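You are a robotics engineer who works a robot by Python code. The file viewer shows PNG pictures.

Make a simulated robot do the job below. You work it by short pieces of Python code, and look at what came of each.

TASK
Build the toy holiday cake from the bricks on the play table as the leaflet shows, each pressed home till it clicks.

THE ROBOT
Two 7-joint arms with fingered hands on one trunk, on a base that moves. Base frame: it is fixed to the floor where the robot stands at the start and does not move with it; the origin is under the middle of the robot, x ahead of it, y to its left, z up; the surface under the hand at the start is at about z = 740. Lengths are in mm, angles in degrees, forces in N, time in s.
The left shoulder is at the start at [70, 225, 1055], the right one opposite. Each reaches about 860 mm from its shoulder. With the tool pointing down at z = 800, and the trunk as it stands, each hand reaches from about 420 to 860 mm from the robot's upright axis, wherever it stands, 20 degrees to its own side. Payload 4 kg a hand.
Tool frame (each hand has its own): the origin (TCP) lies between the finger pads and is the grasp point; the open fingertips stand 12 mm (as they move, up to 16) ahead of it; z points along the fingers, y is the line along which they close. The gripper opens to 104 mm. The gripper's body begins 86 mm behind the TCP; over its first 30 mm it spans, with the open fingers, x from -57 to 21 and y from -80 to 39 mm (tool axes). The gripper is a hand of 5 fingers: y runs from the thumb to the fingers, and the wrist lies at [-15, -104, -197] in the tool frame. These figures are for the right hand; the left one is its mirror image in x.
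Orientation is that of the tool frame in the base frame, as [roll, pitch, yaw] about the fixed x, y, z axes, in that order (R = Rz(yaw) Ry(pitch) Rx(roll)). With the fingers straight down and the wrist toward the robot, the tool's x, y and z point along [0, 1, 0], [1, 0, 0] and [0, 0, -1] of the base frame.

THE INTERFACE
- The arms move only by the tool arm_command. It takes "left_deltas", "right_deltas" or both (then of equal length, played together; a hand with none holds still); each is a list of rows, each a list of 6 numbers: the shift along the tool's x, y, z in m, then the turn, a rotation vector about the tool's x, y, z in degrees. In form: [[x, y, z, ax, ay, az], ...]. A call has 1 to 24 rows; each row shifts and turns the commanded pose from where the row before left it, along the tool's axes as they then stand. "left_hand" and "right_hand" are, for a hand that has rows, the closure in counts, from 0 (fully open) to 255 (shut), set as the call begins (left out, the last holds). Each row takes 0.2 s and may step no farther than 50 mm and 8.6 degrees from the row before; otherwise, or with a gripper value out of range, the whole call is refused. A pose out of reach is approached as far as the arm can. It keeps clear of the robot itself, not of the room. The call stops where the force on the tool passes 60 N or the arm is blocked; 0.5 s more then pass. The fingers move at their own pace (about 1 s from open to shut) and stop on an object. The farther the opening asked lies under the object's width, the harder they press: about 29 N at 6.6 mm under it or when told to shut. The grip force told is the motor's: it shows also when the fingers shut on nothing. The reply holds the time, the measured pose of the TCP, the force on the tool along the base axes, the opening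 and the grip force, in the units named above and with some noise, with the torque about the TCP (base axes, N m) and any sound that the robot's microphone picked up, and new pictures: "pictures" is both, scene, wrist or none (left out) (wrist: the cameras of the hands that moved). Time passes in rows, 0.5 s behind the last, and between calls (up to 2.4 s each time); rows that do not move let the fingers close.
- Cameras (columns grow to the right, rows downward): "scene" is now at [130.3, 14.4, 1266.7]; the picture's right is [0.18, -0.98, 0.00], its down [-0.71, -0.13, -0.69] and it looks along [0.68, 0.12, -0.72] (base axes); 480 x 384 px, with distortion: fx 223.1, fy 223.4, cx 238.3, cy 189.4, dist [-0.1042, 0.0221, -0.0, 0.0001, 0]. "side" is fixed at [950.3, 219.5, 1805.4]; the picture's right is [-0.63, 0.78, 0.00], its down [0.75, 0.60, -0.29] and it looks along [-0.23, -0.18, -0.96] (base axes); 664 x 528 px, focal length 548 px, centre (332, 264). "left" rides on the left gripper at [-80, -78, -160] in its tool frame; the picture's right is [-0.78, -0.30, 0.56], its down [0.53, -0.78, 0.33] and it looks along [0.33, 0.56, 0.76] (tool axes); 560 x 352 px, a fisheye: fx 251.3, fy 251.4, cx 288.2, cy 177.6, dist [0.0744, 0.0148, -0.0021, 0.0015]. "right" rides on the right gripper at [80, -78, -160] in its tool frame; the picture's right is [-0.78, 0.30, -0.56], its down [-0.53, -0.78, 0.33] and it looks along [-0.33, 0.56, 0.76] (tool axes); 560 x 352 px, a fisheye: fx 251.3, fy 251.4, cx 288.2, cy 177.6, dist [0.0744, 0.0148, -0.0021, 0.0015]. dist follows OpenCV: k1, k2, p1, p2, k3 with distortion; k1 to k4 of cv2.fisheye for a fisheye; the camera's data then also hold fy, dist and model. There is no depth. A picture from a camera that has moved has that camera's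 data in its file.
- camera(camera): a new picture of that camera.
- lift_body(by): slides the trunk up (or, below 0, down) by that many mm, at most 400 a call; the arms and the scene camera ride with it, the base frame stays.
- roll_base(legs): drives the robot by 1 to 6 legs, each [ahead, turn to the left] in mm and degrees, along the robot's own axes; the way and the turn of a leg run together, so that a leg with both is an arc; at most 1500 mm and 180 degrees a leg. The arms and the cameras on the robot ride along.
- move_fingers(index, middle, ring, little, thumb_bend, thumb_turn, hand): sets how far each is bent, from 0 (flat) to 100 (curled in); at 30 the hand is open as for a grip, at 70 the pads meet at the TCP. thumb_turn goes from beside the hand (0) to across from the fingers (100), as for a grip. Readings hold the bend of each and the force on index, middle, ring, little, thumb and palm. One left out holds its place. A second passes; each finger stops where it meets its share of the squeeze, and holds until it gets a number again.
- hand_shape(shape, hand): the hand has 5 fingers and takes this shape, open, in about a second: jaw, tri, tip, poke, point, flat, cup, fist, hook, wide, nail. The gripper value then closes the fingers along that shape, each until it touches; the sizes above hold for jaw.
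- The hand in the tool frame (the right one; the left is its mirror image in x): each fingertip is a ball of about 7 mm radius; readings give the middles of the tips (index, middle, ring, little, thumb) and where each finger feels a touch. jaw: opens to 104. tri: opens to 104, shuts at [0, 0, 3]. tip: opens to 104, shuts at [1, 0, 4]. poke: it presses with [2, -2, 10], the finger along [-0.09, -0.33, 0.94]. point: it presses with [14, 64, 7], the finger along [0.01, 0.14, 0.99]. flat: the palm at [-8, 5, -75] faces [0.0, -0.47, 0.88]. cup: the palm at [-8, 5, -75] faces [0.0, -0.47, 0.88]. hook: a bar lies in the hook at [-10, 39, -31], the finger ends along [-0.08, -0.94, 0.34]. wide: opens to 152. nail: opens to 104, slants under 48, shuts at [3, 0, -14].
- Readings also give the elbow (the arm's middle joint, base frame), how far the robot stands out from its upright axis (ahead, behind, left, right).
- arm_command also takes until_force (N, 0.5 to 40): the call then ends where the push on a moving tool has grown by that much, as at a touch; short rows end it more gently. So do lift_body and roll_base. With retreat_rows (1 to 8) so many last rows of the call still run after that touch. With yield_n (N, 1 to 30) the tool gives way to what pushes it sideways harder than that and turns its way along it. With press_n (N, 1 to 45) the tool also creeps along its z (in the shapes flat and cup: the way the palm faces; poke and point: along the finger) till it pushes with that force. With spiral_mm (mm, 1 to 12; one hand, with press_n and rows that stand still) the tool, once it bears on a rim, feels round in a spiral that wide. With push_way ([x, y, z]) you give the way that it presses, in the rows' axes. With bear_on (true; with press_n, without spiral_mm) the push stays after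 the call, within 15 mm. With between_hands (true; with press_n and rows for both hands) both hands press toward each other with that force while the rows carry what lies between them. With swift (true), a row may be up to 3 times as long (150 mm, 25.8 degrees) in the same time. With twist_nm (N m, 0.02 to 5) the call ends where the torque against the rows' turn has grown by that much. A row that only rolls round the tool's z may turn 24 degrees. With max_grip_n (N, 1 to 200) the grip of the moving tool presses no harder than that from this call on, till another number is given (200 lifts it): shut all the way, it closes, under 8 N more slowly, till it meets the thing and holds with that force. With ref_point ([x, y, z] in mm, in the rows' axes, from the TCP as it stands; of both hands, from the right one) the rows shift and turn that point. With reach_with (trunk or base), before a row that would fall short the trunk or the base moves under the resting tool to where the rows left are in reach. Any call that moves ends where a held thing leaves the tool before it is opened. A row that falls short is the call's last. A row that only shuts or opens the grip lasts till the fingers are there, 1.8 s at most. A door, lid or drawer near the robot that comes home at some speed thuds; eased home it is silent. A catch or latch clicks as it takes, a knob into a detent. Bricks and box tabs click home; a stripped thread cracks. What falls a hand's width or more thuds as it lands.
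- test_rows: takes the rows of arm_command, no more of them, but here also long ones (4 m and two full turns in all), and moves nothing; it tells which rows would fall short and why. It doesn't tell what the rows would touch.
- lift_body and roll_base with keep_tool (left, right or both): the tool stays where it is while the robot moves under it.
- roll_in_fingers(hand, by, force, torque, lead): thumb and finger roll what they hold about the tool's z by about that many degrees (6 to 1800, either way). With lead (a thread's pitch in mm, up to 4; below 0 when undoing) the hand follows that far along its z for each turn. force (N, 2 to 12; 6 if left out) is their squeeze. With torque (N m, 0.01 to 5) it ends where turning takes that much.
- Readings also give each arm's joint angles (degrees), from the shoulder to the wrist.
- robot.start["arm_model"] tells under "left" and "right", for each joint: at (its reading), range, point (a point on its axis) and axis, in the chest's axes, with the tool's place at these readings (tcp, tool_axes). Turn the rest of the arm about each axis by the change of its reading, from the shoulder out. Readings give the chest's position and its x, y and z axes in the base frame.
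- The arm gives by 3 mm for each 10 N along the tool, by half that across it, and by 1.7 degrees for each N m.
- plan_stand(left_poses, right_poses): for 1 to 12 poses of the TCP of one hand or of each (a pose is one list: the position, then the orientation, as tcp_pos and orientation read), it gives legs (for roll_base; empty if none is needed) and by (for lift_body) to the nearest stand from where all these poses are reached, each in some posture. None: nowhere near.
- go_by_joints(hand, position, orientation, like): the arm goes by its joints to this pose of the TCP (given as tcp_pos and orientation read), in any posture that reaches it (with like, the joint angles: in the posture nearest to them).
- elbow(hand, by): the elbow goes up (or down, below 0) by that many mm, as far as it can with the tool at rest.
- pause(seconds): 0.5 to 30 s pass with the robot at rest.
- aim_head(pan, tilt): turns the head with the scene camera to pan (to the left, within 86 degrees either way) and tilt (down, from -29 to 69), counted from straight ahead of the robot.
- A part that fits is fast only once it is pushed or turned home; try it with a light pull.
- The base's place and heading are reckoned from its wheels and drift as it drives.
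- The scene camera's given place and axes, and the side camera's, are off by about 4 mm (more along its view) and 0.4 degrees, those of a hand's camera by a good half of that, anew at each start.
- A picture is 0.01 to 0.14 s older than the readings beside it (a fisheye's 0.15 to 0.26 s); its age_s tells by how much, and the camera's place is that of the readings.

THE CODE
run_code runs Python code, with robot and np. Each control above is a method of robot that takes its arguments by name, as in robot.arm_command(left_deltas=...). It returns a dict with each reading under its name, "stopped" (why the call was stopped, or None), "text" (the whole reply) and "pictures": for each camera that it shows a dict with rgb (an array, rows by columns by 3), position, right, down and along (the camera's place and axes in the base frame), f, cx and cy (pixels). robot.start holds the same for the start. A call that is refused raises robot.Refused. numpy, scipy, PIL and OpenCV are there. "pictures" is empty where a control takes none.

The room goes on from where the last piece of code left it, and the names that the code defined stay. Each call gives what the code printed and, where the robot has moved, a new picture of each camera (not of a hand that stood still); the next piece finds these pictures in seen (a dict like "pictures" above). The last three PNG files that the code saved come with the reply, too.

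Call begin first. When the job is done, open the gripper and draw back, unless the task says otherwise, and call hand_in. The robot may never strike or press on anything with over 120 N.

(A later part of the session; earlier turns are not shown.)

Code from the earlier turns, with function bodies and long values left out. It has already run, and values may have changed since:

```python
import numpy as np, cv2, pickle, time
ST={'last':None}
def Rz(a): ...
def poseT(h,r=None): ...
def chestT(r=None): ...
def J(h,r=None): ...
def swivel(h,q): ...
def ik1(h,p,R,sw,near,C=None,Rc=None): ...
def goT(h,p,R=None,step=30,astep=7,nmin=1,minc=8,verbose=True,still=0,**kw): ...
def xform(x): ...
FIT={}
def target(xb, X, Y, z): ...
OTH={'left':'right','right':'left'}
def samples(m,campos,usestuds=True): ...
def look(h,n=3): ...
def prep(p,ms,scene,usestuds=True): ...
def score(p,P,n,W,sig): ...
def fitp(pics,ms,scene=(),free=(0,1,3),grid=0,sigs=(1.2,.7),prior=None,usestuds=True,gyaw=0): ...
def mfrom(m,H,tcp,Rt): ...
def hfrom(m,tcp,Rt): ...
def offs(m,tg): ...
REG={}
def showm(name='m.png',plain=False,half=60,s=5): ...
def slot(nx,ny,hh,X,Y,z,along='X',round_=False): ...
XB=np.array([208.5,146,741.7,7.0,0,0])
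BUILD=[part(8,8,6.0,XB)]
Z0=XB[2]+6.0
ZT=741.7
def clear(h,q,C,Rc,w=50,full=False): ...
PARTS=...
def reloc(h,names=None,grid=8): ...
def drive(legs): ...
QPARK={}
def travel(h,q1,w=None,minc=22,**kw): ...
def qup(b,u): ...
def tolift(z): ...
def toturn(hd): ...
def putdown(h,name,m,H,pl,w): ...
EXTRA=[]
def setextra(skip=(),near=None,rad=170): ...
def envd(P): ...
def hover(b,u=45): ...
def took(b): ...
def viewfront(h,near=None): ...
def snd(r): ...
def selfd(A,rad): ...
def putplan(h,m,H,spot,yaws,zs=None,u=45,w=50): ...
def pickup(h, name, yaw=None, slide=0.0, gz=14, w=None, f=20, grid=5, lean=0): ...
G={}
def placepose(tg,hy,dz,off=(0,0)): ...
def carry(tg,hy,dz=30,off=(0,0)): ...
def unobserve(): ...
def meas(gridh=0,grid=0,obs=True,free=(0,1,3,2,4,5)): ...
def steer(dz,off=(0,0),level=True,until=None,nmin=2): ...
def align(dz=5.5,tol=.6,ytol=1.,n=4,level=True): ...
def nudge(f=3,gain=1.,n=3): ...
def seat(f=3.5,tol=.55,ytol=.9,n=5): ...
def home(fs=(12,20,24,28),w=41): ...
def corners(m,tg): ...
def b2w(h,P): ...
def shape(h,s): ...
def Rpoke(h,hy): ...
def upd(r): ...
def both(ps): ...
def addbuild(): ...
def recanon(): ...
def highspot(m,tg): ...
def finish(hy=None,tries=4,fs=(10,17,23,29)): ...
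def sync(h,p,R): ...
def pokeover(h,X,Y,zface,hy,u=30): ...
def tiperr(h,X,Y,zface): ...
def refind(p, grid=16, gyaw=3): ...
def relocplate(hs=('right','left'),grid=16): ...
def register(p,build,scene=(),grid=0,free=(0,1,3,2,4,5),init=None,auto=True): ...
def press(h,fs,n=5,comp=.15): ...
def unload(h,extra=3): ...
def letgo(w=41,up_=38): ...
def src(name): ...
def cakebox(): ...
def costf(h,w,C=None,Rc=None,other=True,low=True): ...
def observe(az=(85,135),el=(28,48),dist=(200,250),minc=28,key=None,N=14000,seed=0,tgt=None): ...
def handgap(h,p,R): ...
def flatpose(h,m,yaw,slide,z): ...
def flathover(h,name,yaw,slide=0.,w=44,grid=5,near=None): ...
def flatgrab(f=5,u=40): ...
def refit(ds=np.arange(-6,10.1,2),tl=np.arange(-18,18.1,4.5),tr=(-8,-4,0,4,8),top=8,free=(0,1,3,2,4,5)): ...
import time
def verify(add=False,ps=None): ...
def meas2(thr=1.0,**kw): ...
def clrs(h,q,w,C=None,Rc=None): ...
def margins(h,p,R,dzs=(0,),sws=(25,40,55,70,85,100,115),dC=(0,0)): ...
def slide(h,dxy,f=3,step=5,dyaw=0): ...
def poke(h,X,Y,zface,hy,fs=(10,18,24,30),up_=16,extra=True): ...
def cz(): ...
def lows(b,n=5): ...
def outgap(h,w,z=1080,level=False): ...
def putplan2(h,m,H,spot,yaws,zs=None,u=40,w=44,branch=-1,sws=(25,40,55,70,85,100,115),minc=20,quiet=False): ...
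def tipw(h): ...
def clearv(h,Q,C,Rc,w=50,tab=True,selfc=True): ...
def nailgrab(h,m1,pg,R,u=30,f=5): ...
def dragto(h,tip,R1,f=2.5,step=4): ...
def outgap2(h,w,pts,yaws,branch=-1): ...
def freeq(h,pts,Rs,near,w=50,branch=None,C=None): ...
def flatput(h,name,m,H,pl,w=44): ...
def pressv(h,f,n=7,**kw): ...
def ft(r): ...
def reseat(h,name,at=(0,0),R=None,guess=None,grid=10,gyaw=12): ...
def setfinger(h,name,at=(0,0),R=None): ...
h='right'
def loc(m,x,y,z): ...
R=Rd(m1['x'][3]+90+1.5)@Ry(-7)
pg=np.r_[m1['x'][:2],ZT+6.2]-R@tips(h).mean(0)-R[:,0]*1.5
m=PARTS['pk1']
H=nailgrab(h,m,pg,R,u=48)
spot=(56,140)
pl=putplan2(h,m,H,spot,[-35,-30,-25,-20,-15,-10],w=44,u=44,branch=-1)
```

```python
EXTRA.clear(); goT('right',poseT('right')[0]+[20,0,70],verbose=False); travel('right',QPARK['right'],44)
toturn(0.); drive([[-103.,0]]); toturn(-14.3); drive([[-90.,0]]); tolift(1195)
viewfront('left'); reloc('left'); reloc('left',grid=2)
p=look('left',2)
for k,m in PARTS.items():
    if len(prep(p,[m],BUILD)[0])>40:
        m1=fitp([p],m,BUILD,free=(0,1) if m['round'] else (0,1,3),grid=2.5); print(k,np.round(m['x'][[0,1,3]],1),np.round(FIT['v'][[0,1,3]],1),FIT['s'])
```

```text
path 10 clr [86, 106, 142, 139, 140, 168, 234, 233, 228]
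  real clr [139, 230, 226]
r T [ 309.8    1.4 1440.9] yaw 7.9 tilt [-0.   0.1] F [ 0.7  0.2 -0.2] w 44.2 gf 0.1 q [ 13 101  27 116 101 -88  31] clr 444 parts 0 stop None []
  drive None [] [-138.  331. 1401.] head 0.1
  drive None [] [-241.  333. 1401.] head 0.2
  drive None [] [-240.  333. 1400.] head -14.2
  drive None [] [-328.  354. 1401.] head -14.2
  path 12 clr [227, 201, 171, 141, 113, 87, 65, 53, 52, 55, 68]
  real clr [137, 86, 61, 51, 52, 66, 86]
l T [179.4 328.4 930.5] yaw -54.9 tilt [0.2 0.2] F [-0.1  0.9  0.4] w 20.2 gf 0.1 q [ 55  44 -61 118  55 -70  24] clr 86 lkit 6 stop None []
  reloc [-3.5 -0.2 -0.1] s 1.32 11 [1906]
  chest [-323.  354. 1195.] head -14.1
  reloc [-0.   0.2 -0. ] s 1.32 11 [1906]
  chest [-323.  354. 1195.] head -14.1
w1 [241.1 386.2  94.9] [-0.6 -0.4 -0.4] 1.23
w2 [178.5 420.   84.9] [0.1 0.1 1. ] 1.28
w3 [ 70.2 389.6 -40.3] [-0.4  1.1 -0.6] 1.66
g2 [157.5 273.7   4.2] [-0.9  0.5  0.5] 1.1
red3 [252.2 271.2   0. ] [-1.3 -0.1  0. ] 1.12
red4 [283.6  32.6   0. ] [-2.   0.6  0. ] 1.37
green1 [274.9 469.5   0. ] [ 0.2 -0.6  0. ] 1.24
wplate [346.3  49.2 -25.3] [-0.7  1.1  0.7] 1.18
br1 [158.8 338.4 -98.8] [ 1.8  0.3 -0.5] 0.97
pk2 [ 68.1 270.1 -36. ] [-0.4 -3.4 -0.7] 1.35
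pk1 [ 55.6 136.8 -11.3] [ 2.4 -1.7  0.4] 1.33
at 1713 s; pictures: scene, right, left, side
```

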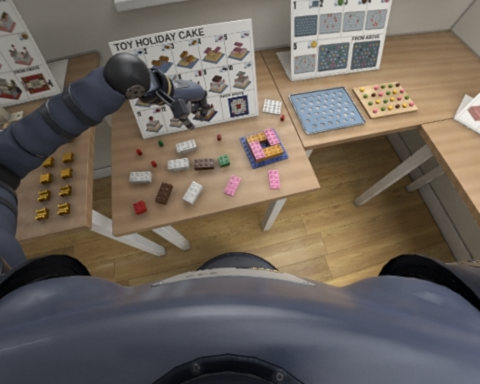

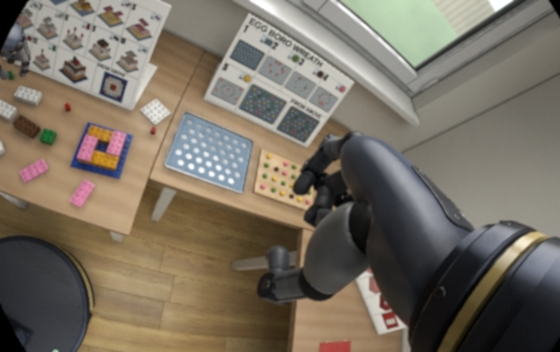

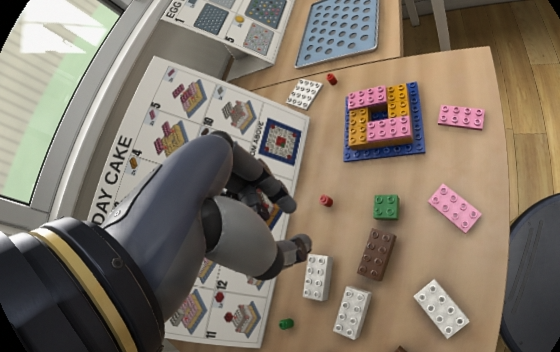

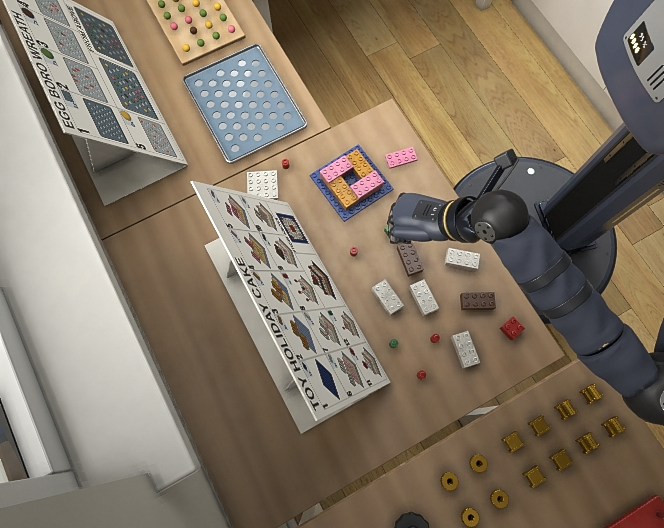

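```python
code='''
def flatgrab(f=5,u=40):
    h=G['h']; name=G['name']; m1=PARTS[name]
    p,R=flatpose(h,m1,G['fy'],G['slide'],ZT-7.7); C,Rc=chestT(); q,mg=ik1(h,p,R,swivel(h,J(h)),J(h)); c=clear(h,q,C,Rc,44,True); print('  grasp clr',c,round(mg))
    if c[0]<14 and c[1]!='table': raise RuntimeError('tight')
    H=nailgrab(h,m1,p,R,u,f); del PARTS[name]; G.update(h=h,m=m1,H=H,name=name); return G
'''
open('lib43.py','w').write(code); exec(code)
goT('left',poseT('left')[0]+[0,90,50],verbose=False)
flathover('right','pk1',79,slide=11); flatgrab()
```

```text
path 10 clr [226, 235, 246, 248, 190, 138, 90, 55, 27]
  real clr [247, 91, 56, 26]
r T [ 45.  140.1 779.2] yaw 78.5 tilt [ 0.  -0.2] F [-0.1 -1.1 -0.1] w 44.2 gf 0.0 q [ 24  39 -43 105  74 -72 -53] clr 102 table 50 stop None []
  part [ 58.1 135.2 741.7 -11.6] moved [ 2.6 -1.7 -0.3] s 0.94 [246]
  grasp clr (58.1, 'table', 58) 46
   press 3 z 732.9 F [-0.  -0.3  0.6] w 44.1 
  tips [[0.9, 29.2, -13.8], [1.6, -30.2, -15.4]]
r T [ 49.  138.2 732.4] yaw 78.5 tilt [ 0.  -0.1] F [-0.3 -1.2  3. ] w 27.3 gf 4.9 q [ 22  37 -45  98  72 -68 -59] clr 56 table 58 stop None []
  tips [[2.2, 20.5, -14.1], [1.8, -22.2, -15.2]] [7.7, 0.0, 0.0, 0.0, 7.8, 0.1]
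r T [ 47.9 140.4 771.3] yaw 78.5 tilt [0.1 0.2] F [ 0.3 -0.8  0.6] w 27.0 gf 4.7 q [ 25  38 -44 104  73 -72 -54] clr 94 table 58 stop None []
[4.6, 0.0, 0.1, 0.0, 4.7, 0.0]
  part [ 56.3 137.9 777.  -12.8] moved [-0.2  3.1 -1.2] s 0.71 [155]
  H [-8.7 -0.7 -5.8]
at 1729 s; pictures: scene, right, left, side, p.png, h.png
```

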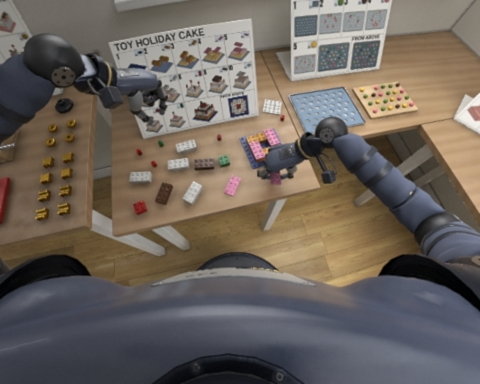

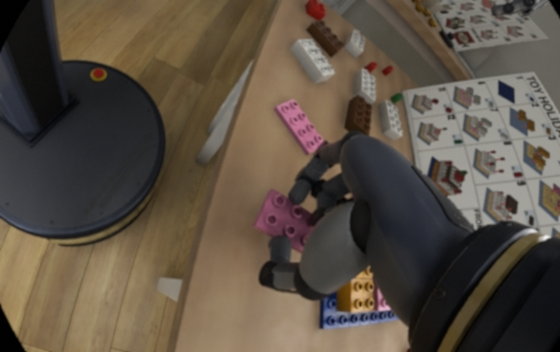

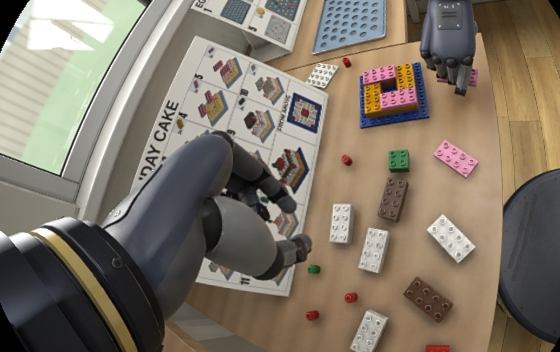

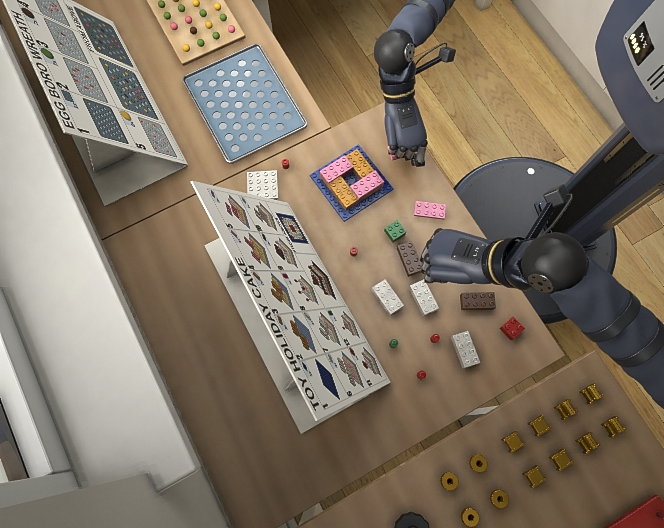

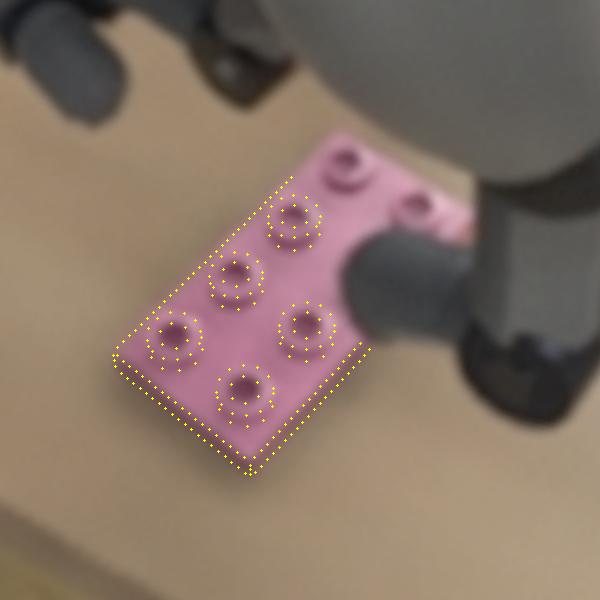

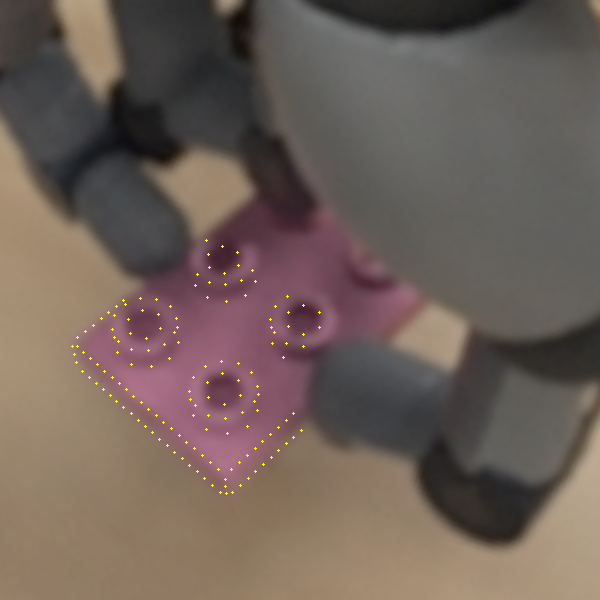

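```python
tgP3=slot(4,2,6.4,5,2,Z0+19.2,'X'); off=(1.5,-1.5); carry(tgP3,6,dz=30,off=off); observe(az=(70,135),el=(22,45),N=30000); meas(grid=2.5); refit(); cz()
```

```text
path 12 clr [39, 39, 43, 44, 46, 47, 46, 45, 44, 41, 31]
  real clr [39, 42, 43, 46, 47, 46, 46, 46, 45, 41, 32]
r T [147.2 120.4 810.3] yaw 7.1 tilt [ 0.2 -0.1] F [-0.2 -0.4  0.1] w 25.8 gf 5.0 q [ 32  35 -52 109  27 -69  35] clr 98 parts 60 stop None []
r T [148.4 120.2 790.8] yaw 7.1 tilt [ 0.2 -0.1] F [0.1 1.1 0.2] w 25.6 gf 5.2 q [ 31  35 -53 107  25 -66  35] clr 109 table 59 stop None []
  obs c 46 [ 47.  32. -91.  99. -43. -47.  77.] [238. 223. 833.] az/el [128.  25.] 205 los 0.90
  path 8 clr [70, 66, 66, 69, 57, 50, 40]
  real clr [65, 64, 64, 71, 57, 50, 40]
l T [237.  222.3 832.3] yaw -67.1 tilt [-43.5  25.9] F [-0.4 -0.3  0.5] w 20.2 gf 0.0 q [ 44  31 -86  99 -44 -44  74] clr 56 lstuff 6 stop None []
  reg [([-0.7, 1.2, 0.5, -0.4, -0.0, 0.1], np.float64(1.01), 1936), ([-0.0, -0.1, -0.3, -0.0, 0.2, -0.2], np.float64(1.31), 2234)] held [-0.6  1.5  0.8  1.7 -4.5 -0.4] 0.82 [164, 263]
  OFF Y -1.60 X 2.35 dz 30.16 yaw 2.01 tilt -0.4 -4.6
   [((0.0, -9.0, 0), 0.99), ((0.0, -9.0, 4), 0.98), ((0.0, -4.5, 4), 0.84), ((0.0, -4.5, 0), 0.85), ((-2.0, -9.0, 4), 0.98), ((-2.0, -9.0, 0), 0.99), ((-2.0, -9.0, 0), 0.99), ((-2.0, -4.5, 4), 0.98)]
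  OFF Y -1.82 X 2.78 dz 31.47 yaw 0.68 tilt 1.0 -8.5 H [-8.1 -1.4 -7.9]
   corners (3,1):26.5 (3,3):27.0 (7,1):35.9 (7,3):36.5
at 1748 s; pictures: scene, right, left, side, m.png
```

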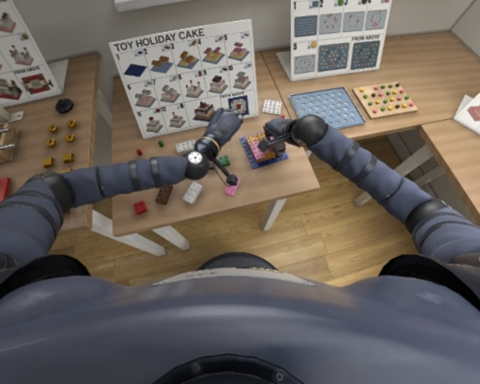

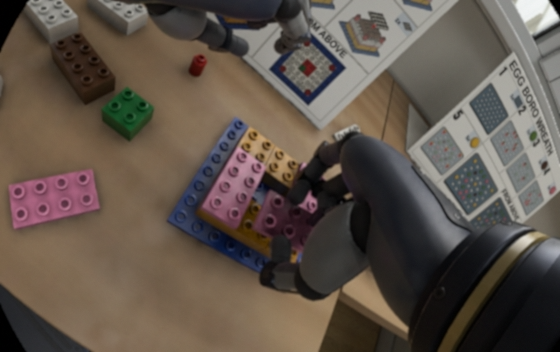

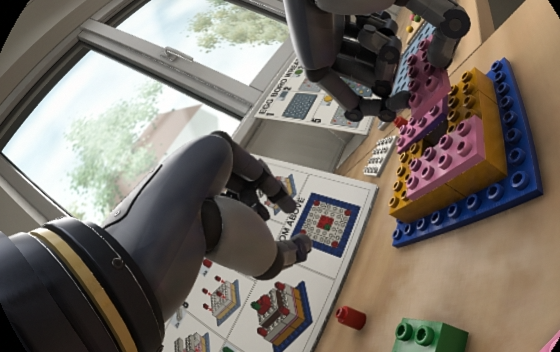

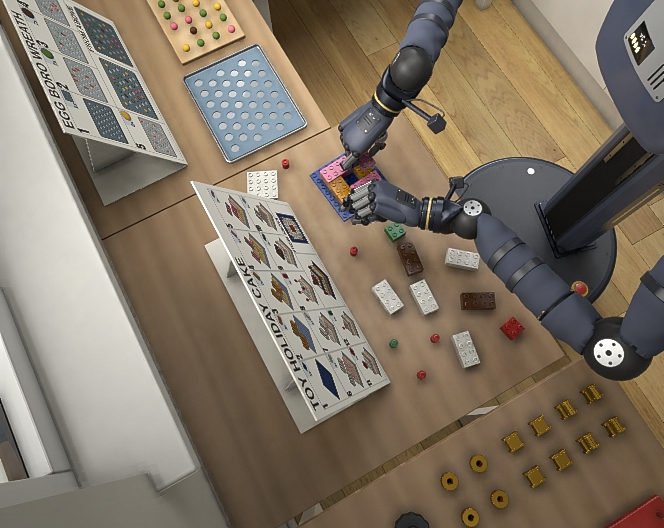

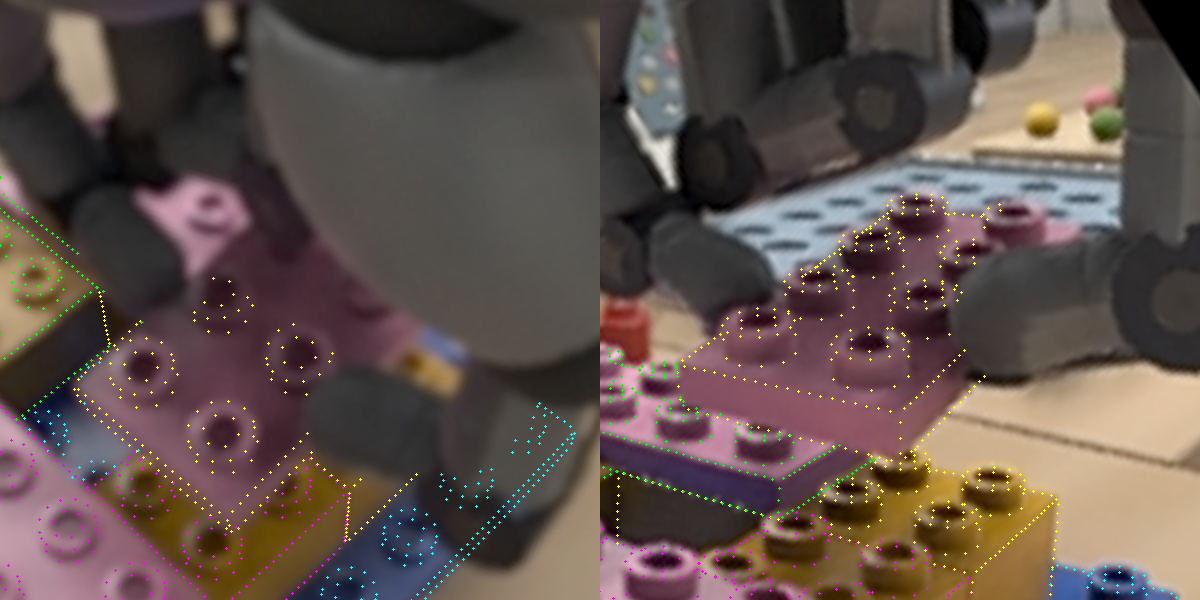

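```python
steer(20,off); meas2(.97); cz(); steer(12,off); meas2(.97); cz(); r=steer(5.6,(1.2,-1.2),until=2); meas2(.97); cz()
```

```text
reg [([-0.4, 0.5, 0.2, -0.4, 0.0, 0.1], np.float64(0.99), 1469), ([-0.1, -0.2, -0.3, -0.1, 0.3, -0.3], np.float64(1.31), 2088)] held [-0.1 -0.7 -0.4  1.4 -0.6 -1.2] 1.09 [160, 259]
  OFF Y -1.46 X 1.33 dz 20.12 yaw 1.27 tilt 1.8 -0.6
   corners (3,1):19.3 (3,3):20.3 (7,1):20.0 (7,3):20.9
  reg [([-0.4, 1.1, -0.2, -0.6, 0.0, 0.1], np.float64(1.03), 1423), ([-0.1, -0.2, -0.3, -0.1, 0.3, -0.4], np.float64(1.36), 1898)] held [-1.5  0.5  0.6 -1.6 -0.1  0.4] 1.18 [156, 245]
  OFF Y -2.30 X 1.07 dz 11.30 yaw -1.02 tilt -0.4 -0.3
   corners (3,1):11.3 (3,3):11.0 (7,1):11.6 (7,3):11.3
  reg [([0.7, 0.1, 0.6, -0.6, 0.0, 0.1], np.float64(1.06), 1304), ([-0.2, -0.2, -0.3, -0.2, 0.3, -0.4], np.float64(1.35), 1837)] held [ 1.   0.9  1.1  0.2  0.5 -0. ] 1.09 [166, 242]
  OFF Y -2.17 X -0.76 dz 6.13 yaw -0.45 tilt -0.3 0.5
   corners (3,1):6.5 (3,3):6.3 (7,1):5.9 (7,3):5.8
at 1754 s; pictures: scene, right, side, m.png
```

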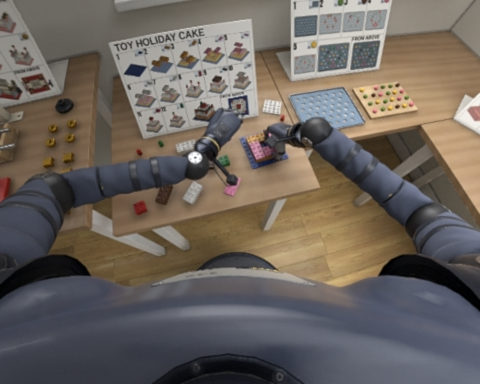

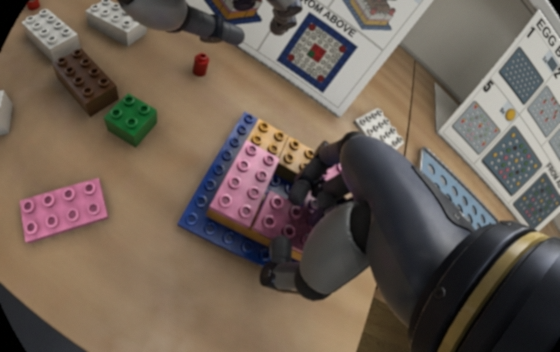

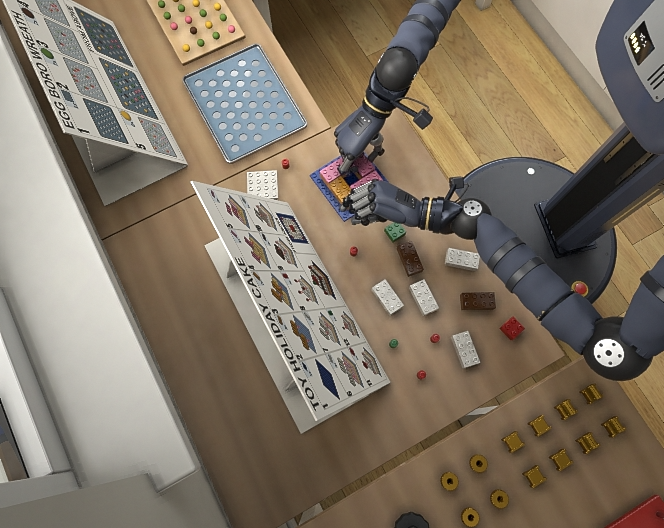

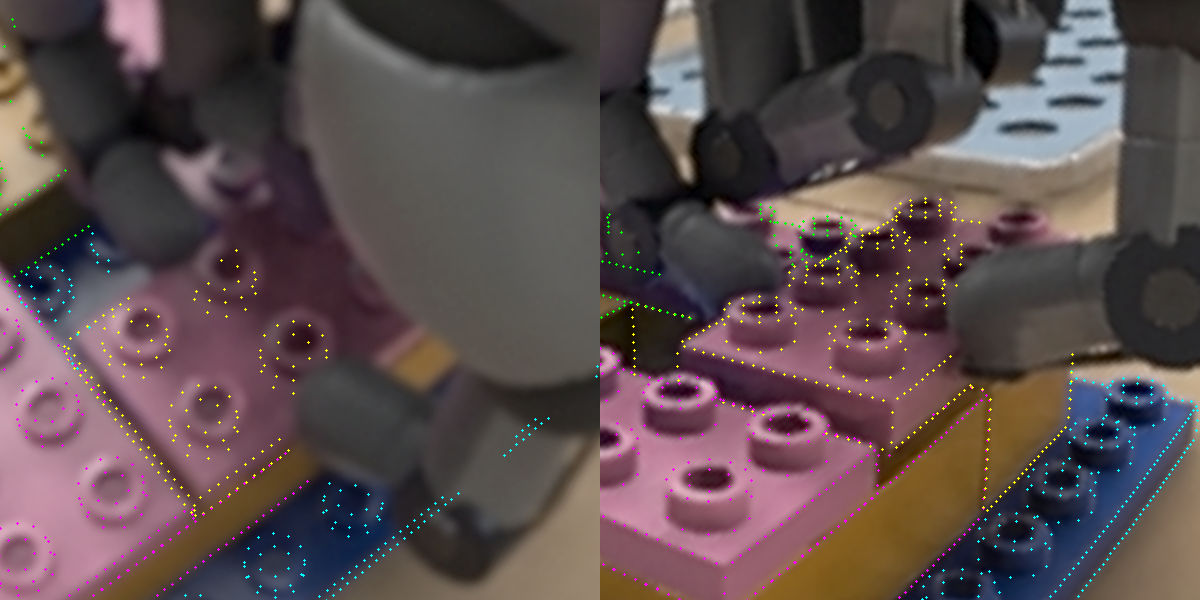

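```python
r=steer(6.8,(1.2,-1.5),level=False); meas2(.97); r=steer(4.9,(.9,-1.0),level=False,until=2); meas2(.97); cz()
```

```text
reg [([0.4, 1.2, 0.1, -0.3, 0.0, 0.1], np.float64(1.04), 1406), ([-0.2, -0.2, -0.3, -0.2, 0.4, -0.4], np.float64(1.36), 1861)] held [-1.1  2.4  0.4  0.4 -0.2  0.6] 0.95 [171, 255]
  OFF Y -2.62 X -0.77 dz 7.69 yaw 0.27 tilt -0.8 0.5
   [((0.0, 0.0, 0), 0.95), ((-6.0, -9.0, 0), 0.84), ((0.0, 0.0, -4), 0.94), ((-2.0, -4.5, 0), 0.85), ((-2.0, -4.5, 4), 0.81), ((-4.0, -9.0, 4), 0.84), ((0.0, 0.0, 4), 0.95), ((2.0, 0.0, 0), 0.95)]
  OFF Y -2.59 X -0.69 dz 7.66 yaw 0.27 tilt -0.8 0.4 H [-4.8 -2.7 -9.1]
   F [-0.3 -0.3  0.5] stopped in row 2 (right hand): the force on the tool changed by as much as was asked; the commanded pose now lies on the row's line, as far along as the tool got
  reg [([2.0, 0.1, -0.5, 0.1, 0.1, 0.1], np.float64(1.05), 1376), ([1.4, -0.9, -0.3, 0.1, 0.3, -0.4], np.float64(1.35), 1855)] held [-0.2  0.9 -1.2  0.3  0.6 -0.3] 0.96 [174, 249]
  OFF Y -2.57 X -0.44 dz 5.93 yaw 0.17 tilt -0.4 1.0
   [((0.0, 0.0, 0), 0.96), ((-6.0, -9.0, 0), 0.84), ((0.0, 0.0, 0), 0.96), ((2.0, 4.5, 0), 0.96), ((-2.0, -4.5, 0), 0.84), ((0.0, 0.0, -4), 0.96), ((10.0, 13.5, 4), 0.86), ((-6.0, -9.0, 4), 0.82)]
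  OFF Y -2.50 X -0.30 dz 5.84 yaw 0.19 tilt -0.3 1.1 H [-4.2 -2.7 -7.7]
   corners (3,1):6.5 (3,3):6.3 (7,1):5.4 (7,3):5.2
at 1759 s; pictures: scene, right, side, m.png
```

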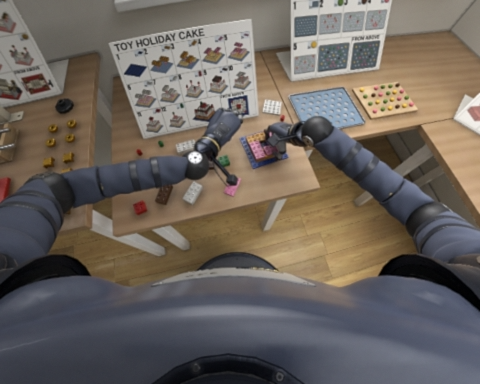

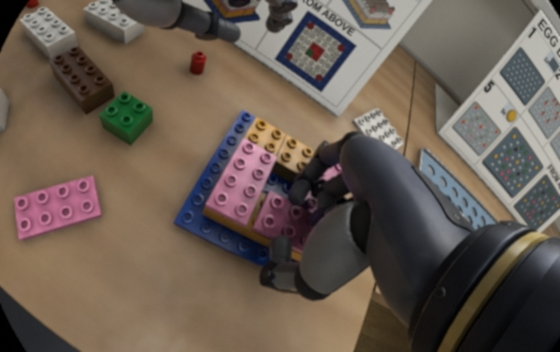

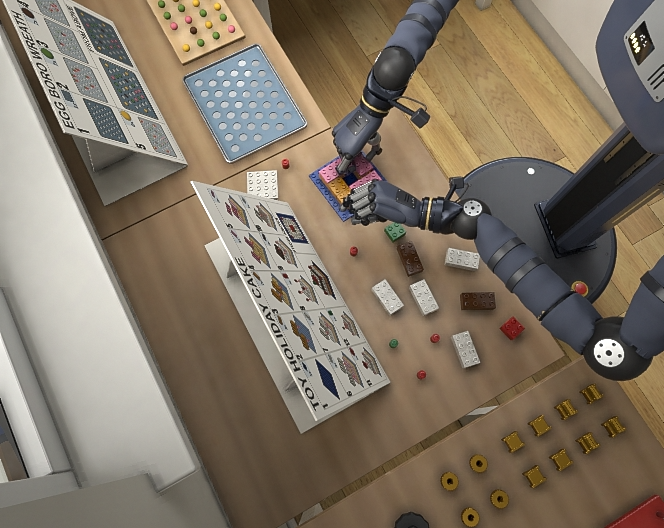

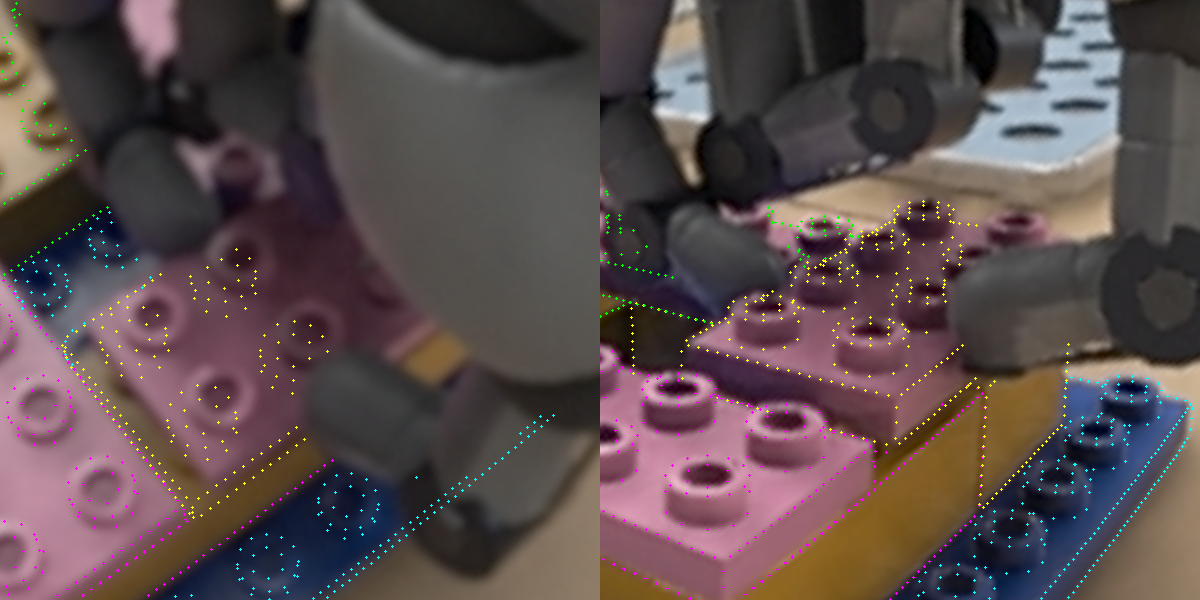

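```python
code='''
samples0=globals().get('samples0',samples); EW=[1.]
def samples(m,campos,usestuds=True):
    P,T,W=samples0(m,campos,usestuds)
    if usestuds and EW[0]!=1 and not m['round']: W=np.where(W>.9,EW[0],W)
    return P,T,W
def refit3(rad=5,st=1.25,zr=3.75,top=6,ew=.3,tls=(0,),free=(0,1,3,2,4,5),show=True):
    ps=G['ps']; m=G['mm']; EW[0]=ew
    try:
        if m['round']: free=[f for f in free if f!=3]
        R0,t0=xform(m['x']); D=[prep(p,[m],BUILD) for p in ps]; tw=sum(d[2].sum() for d in D); cand=[]
        for a in np.arange(-rad,rad+.01,st):
            for b in np.arange(-rad,rad+.01,st):
                for c in np.arange(-zr,zr+.01,st):
                    t=np.array([a,b,c]); cand.append((sum(score(p,P+t,n,W,1.2) for p,(P,n,W) in zip(ps,D) if len(P))/tw,t))
        cand.sort(key=lambda k:-k[0]); pick=[]
        for s,t in cand:
            if all(np.linalg.norm(t-u)>1.9 for u in pick): pick.append(t)
            if len(pick)>=top: break
        res=[]
        for t in pick:
            m1=fitp(ps,dict(m,x=m['x']+np.r_[t,0,0,0]),BUILD,free=free,prior={4:5,5:5}); res.append((FIT['s'],np.round(m1['x'][:3]-m['x'][:3],1).tolist(),m1))
    finally: EW[0]=1.
    print('  ',[(r[1],float(r[0])) for r in res]); s,d,m1=max(res,key=lambda r:r[0])
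    G.update(mm=m1,H=hfrom(m1,ps[0]['tcp'],ps[0]['Rt']),s=s); ST['m']=m1; showm(); o=offs(m1,G['tg']); G['o']=o
    print('  OFF Y %.2f X %.2f dz %.2f yaw %.2f tilt %.1f %.1f'%(o[0],-o[1],o[2],o[3],o[4],o[5]),'H',np.round(G['H'][1],1)); return o
def meas3(rad=2.5,ew=.3,top=3):
    h=G['h']; m=G['m']; raw=[look(k) for k in (h,OTH[h])]; m0=mfrom(m,G['H'],raw[0]['tcp'],raw[0]['Rt'])
    ps=[register(p,BUILD,[m0],init=REG.get(k)) for p,k in zip(raw,(h,OTH[h]))]
    for p,k in zip(ps,(h,OTH[h])): REG[k]=p['reg']
    G['ps']=ps; ST['ps']=ps; G['mm']=mfrom(m,G['H'],ps[0]['tcp'],ps[0]['Rt'])
    print('  reg',[(np.round(p['regv'][:4],1).tolist(),float(p['regs'])) for p in ps]); return refit3(rad=rad,zr=rad,top=top,ew=ew)
'''
open('lib44.py','w').write(code); exec(code)
t=time.time(); refit3(); cz(); print(time.time()-t)
```

```text
[([2.5, -4.6, -2.1], 1.07), ([2.5, -4.7, -2.0], 1.07), ([0.3, -0.2, -0.1], 0.84), ([0.4, -0.2, -0.1], 0.84), ([2.6, -4.6, -2.1], 1.07), ([-0.4, 0.7, -3.3], 0.61)]
  OFF Y -0.43 X 4.57 dz 3.79 yaw -0.43 tilt -0.3 0.3 H [-9.4 -0.6 -6.5]
   corners (3,1):4.0 (3,3):3.9 (7,1):3.7 (7,3):3.6
2.4254074096679688
at 1759 s; pictures: m.png
```

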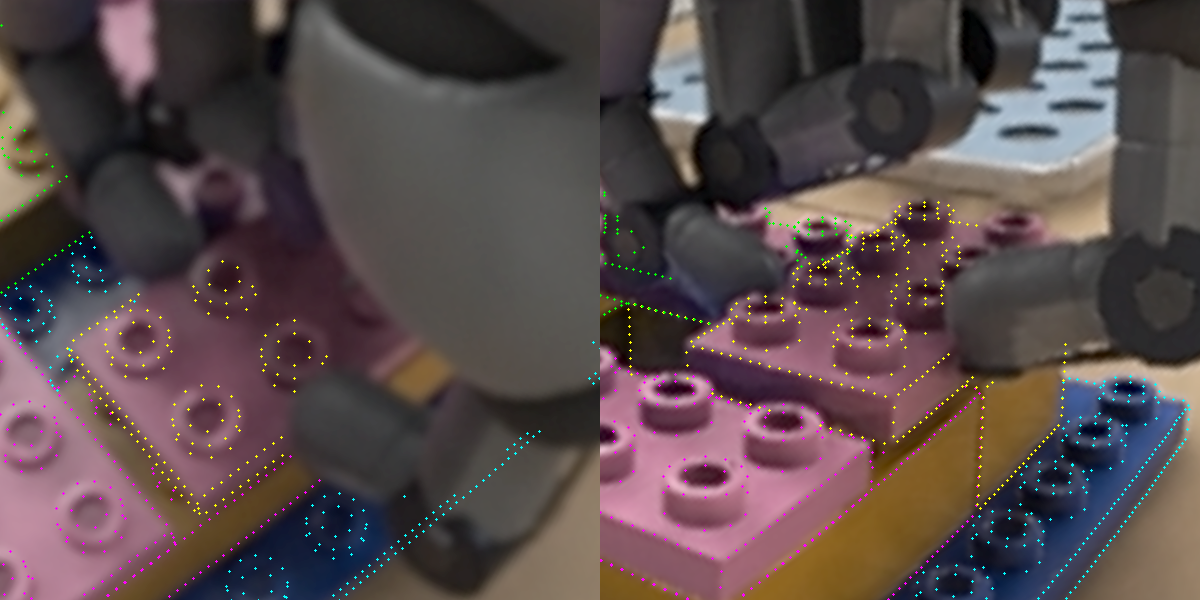

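```python
steer(5.3,(4.5,-.5),level=False); r=steer(5.2,(.4,-.4),level=False,until=2); meas3(); cz()
```

```text
reg [([1.9, 1.2, 0.1, -0.1], 1.04), ([1.7, -1.1, -0.3, 0.2], 1.34)]
   [([-0.7, 0.8, 1.3], 1.05), ([-0.8, 0.8, 1.3], 1.06), ([-2.3, 2.6, 2.2], 0.93)]
  OFF Y -1.41 X 0.97 dz 6.79 yaw 1.10 tilt 0.9 -0.6 H [-8.2 -1.3 -7.7]
   corners (3,1):6.2 (3,3):6.7 (7,1):6.8 (7,3):7.4
at 1761 s; pictures: scene, right, side, m.png
```

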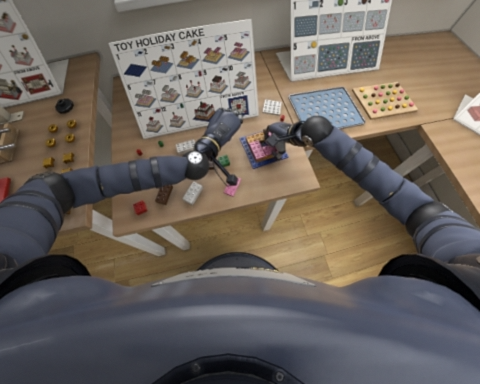

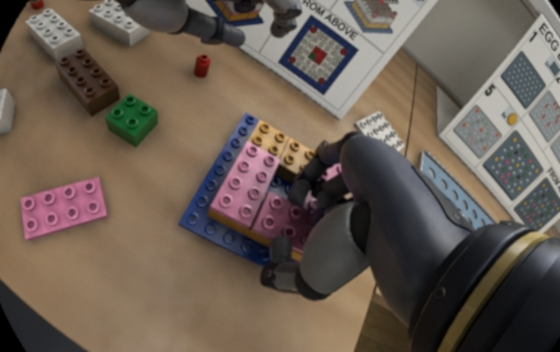

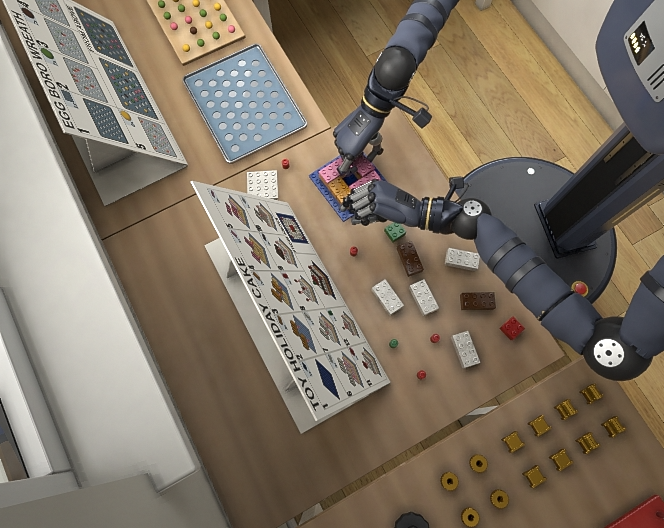

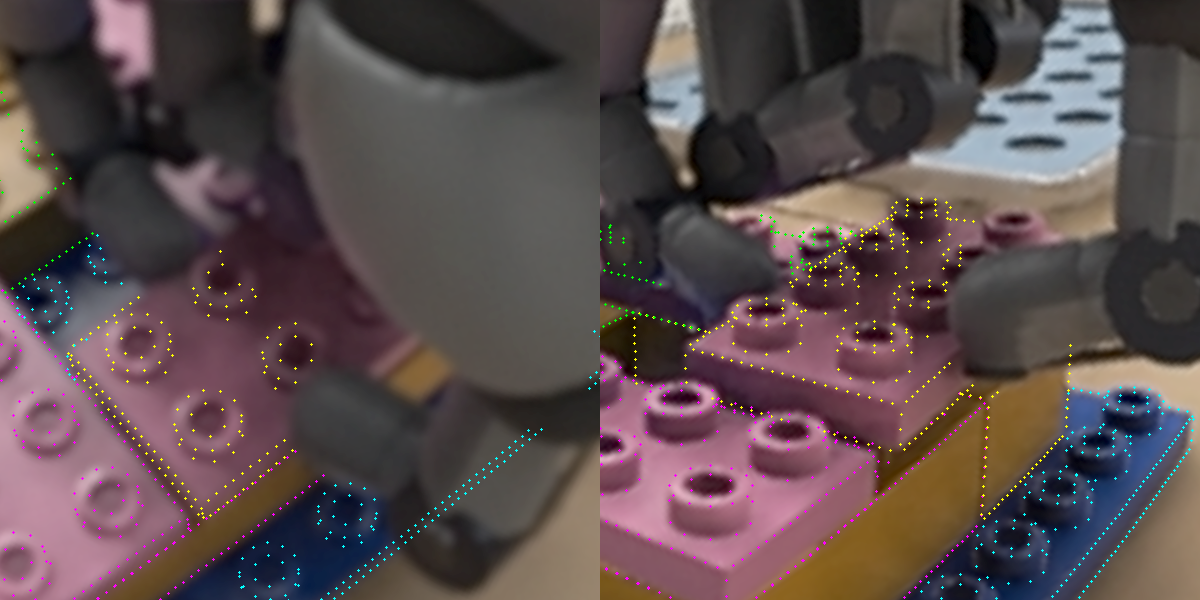

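```python
steer(4.9,(1.1,-1.2),level=False,until=2); meas3(); cz()
steer(4.8,(-.1,.1),level=False,until=2); press('right',[2.5],7); meas3(); cz()
```

```text
reg [([1.7, -0.1, 0.0, 0.3], 1.05), ([1.7, -1.0, -0.3, 0.2], 1.35)]
   [([-1.0, -1.0, 0.0], 1.09), ([-2.3, 1.1, 1.0], 0.96), ([-1.1, -1.1, 0.1], 1.1)]
  OFF Y -1.92 X 1.10 dz 5.93 yaw 0.07 tilt 0.8 -0.6 H [-9.2 -2.5 -7.8]
   corners (3,1):5.4 (3,3):5.8 (7,1):6.0 (7,3):6.5
   press 2.5 z 763.5 F [-0.1 -0.3  1.9] w 26.8 
  reg [([2.2, 2.1, 0.1, 0.5], 1.05), ([1.2, 0.2, -0.3, 0.4], 1.36)]
   [([2.9, -1.1, -0.4], 1.07), ([1.6, 0.1, 0.3], 1.14), ([1.5, 0.2, 0.3], 1.14)]
  OFF Y 0.20 X 0.33 dz 3.16 yaw 0.22 tilt 0.9 -0.1 H [-9.1 -0.9 -8.2]
   corners (3,1):2.9 (3,3):3.4 (7,1):2.9 (7,3):3.5
at 1766 s; pictures: scene, right, side, m.png
```

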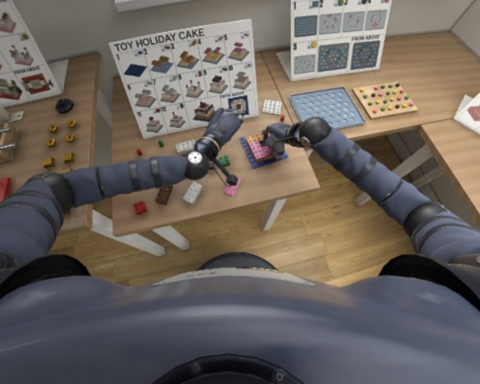

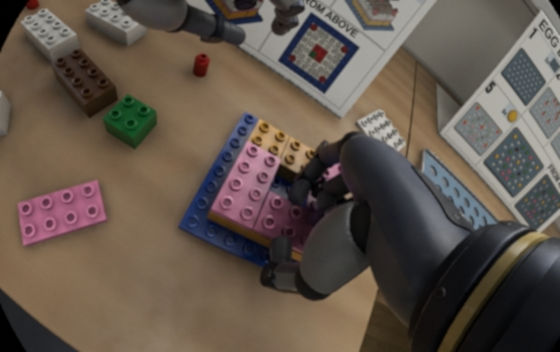

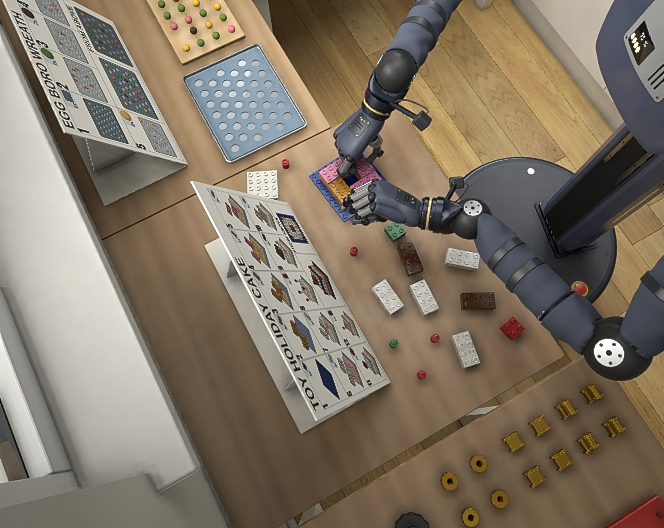

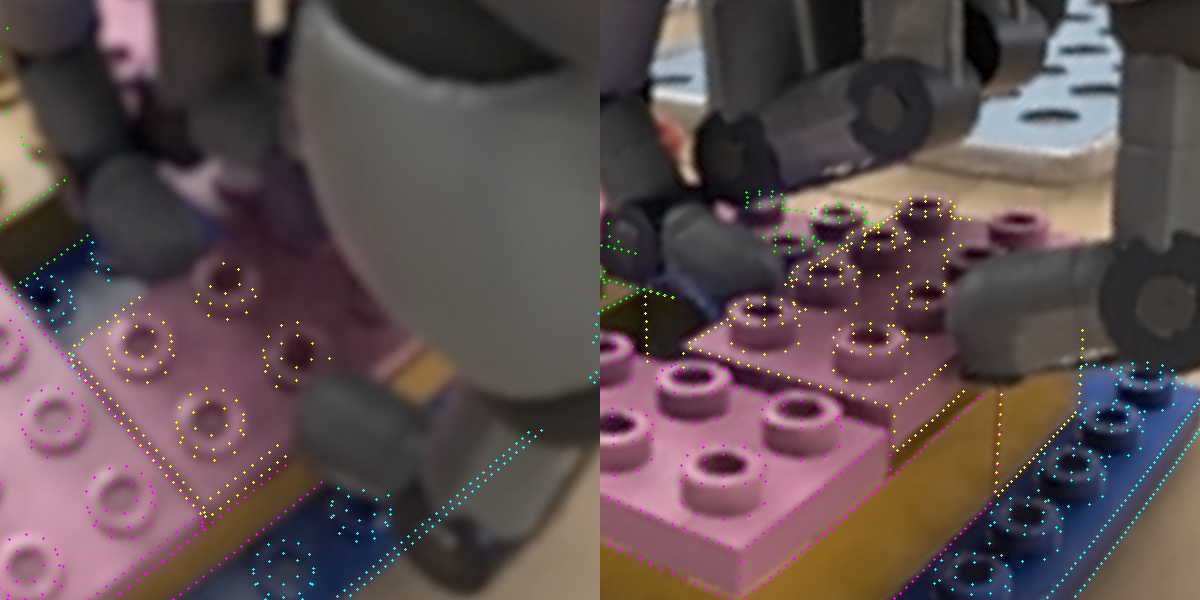

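```python
code='''
def pokeyaw(h,X,Y,z,cands=(45,35,55,25,65,15,5),need=28):
    s=1 if h=='right' else -1; res=[]
    for hy in cands:
        g=[handgap(h,target(XB,X,Y,z+u),Rpoke(h,s*hy)) for u in (0,35)]; gap=min(k[0] for k in g); mg=min(k[1] for k in g); res.append((s*hy,gap,mg))
        if gap>=need and mg>15: return s*hy
    raise RuntimeError('no poke yaw %s'%res)
def done_(w=37,X=None):
    h=G['h']; tg=G['tg']; letgo(w); o=verify(); cz()
    if np.hypot(o[0],o[1])>.9 or o[2]>4.3: raise RuntimeError('not seated')
    L=(tg['x'][:3]-np.r_[XB[:2],0])@Rz(XB[3]); hy=pokeyaw(h,4-L[1]/16,4+L[0]/16,tg['x'][2]+tg['h']+8); print('  poke yaw',hy)
    ck=finish(hy); cz(); print('CLICK',ck); return ck
'''
open('lib45.py','w').write(code); exec(code)
press('right',[4.5],6); ck=done_(37)
```

```text
press 4.5 z 763.6 F [-0.5 -0.9  3.4] w 27.3 
   open F [-0.6  0.5  0.9]
  FINAL Y 0.06 X -0.64 dz 3.54 yaw 0.88 tilt -0.6 -0.0 s [0.89, 1.16, 1.18] reg [[2.4, 1.4, -0.5, -0.4, 0.1, 0.1], [2.0, 0.3, -0.3, -0.1, 0.3, -0.4]]
   corners (7,3):3.7 (7,1):3.3 (3,3):3.7 (3,1):3.4
  poke yaw 45
  poke at 5.0 2.0 corners [3.7 3.3 3.7 3.4]
   press 4 z 783.8 F [-0.2  0.   1.5] w 0.0 
   press 10 z 783.7 F [-1.  -0.3  8.8] w 0.0 
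   press 17 z 780.8 F [-0.5 -0.6 15. ] w 0.0 
   press 23 z 780.2 F [-2.5 -1.4 22.1] w 0.0 
   >>> heard: click at 1786.0
   press 29 z 778.6 F [-4.6 -2.1 28.4] w 0.0 
   tip at [0.6 0.3 0.3]
  FINAL Y 0.43 X 0.11 dz -0.20 yaw -0.35 tilt -0.7 0.0 s [1.12, 1.13, 1.12] reg [[2.6, 3.1, 0.1, -0.3, -0.0, 0.2], [2.8, 2.5, -0.4, -0.5, 0.3, -0.4]]
   corners (7,3):0.0 (7,1):-0.4 (3,3):-0.0 (3,1):-0.4
CLICK True
at 1790 s; pictures: scene, right, side, m.png
```

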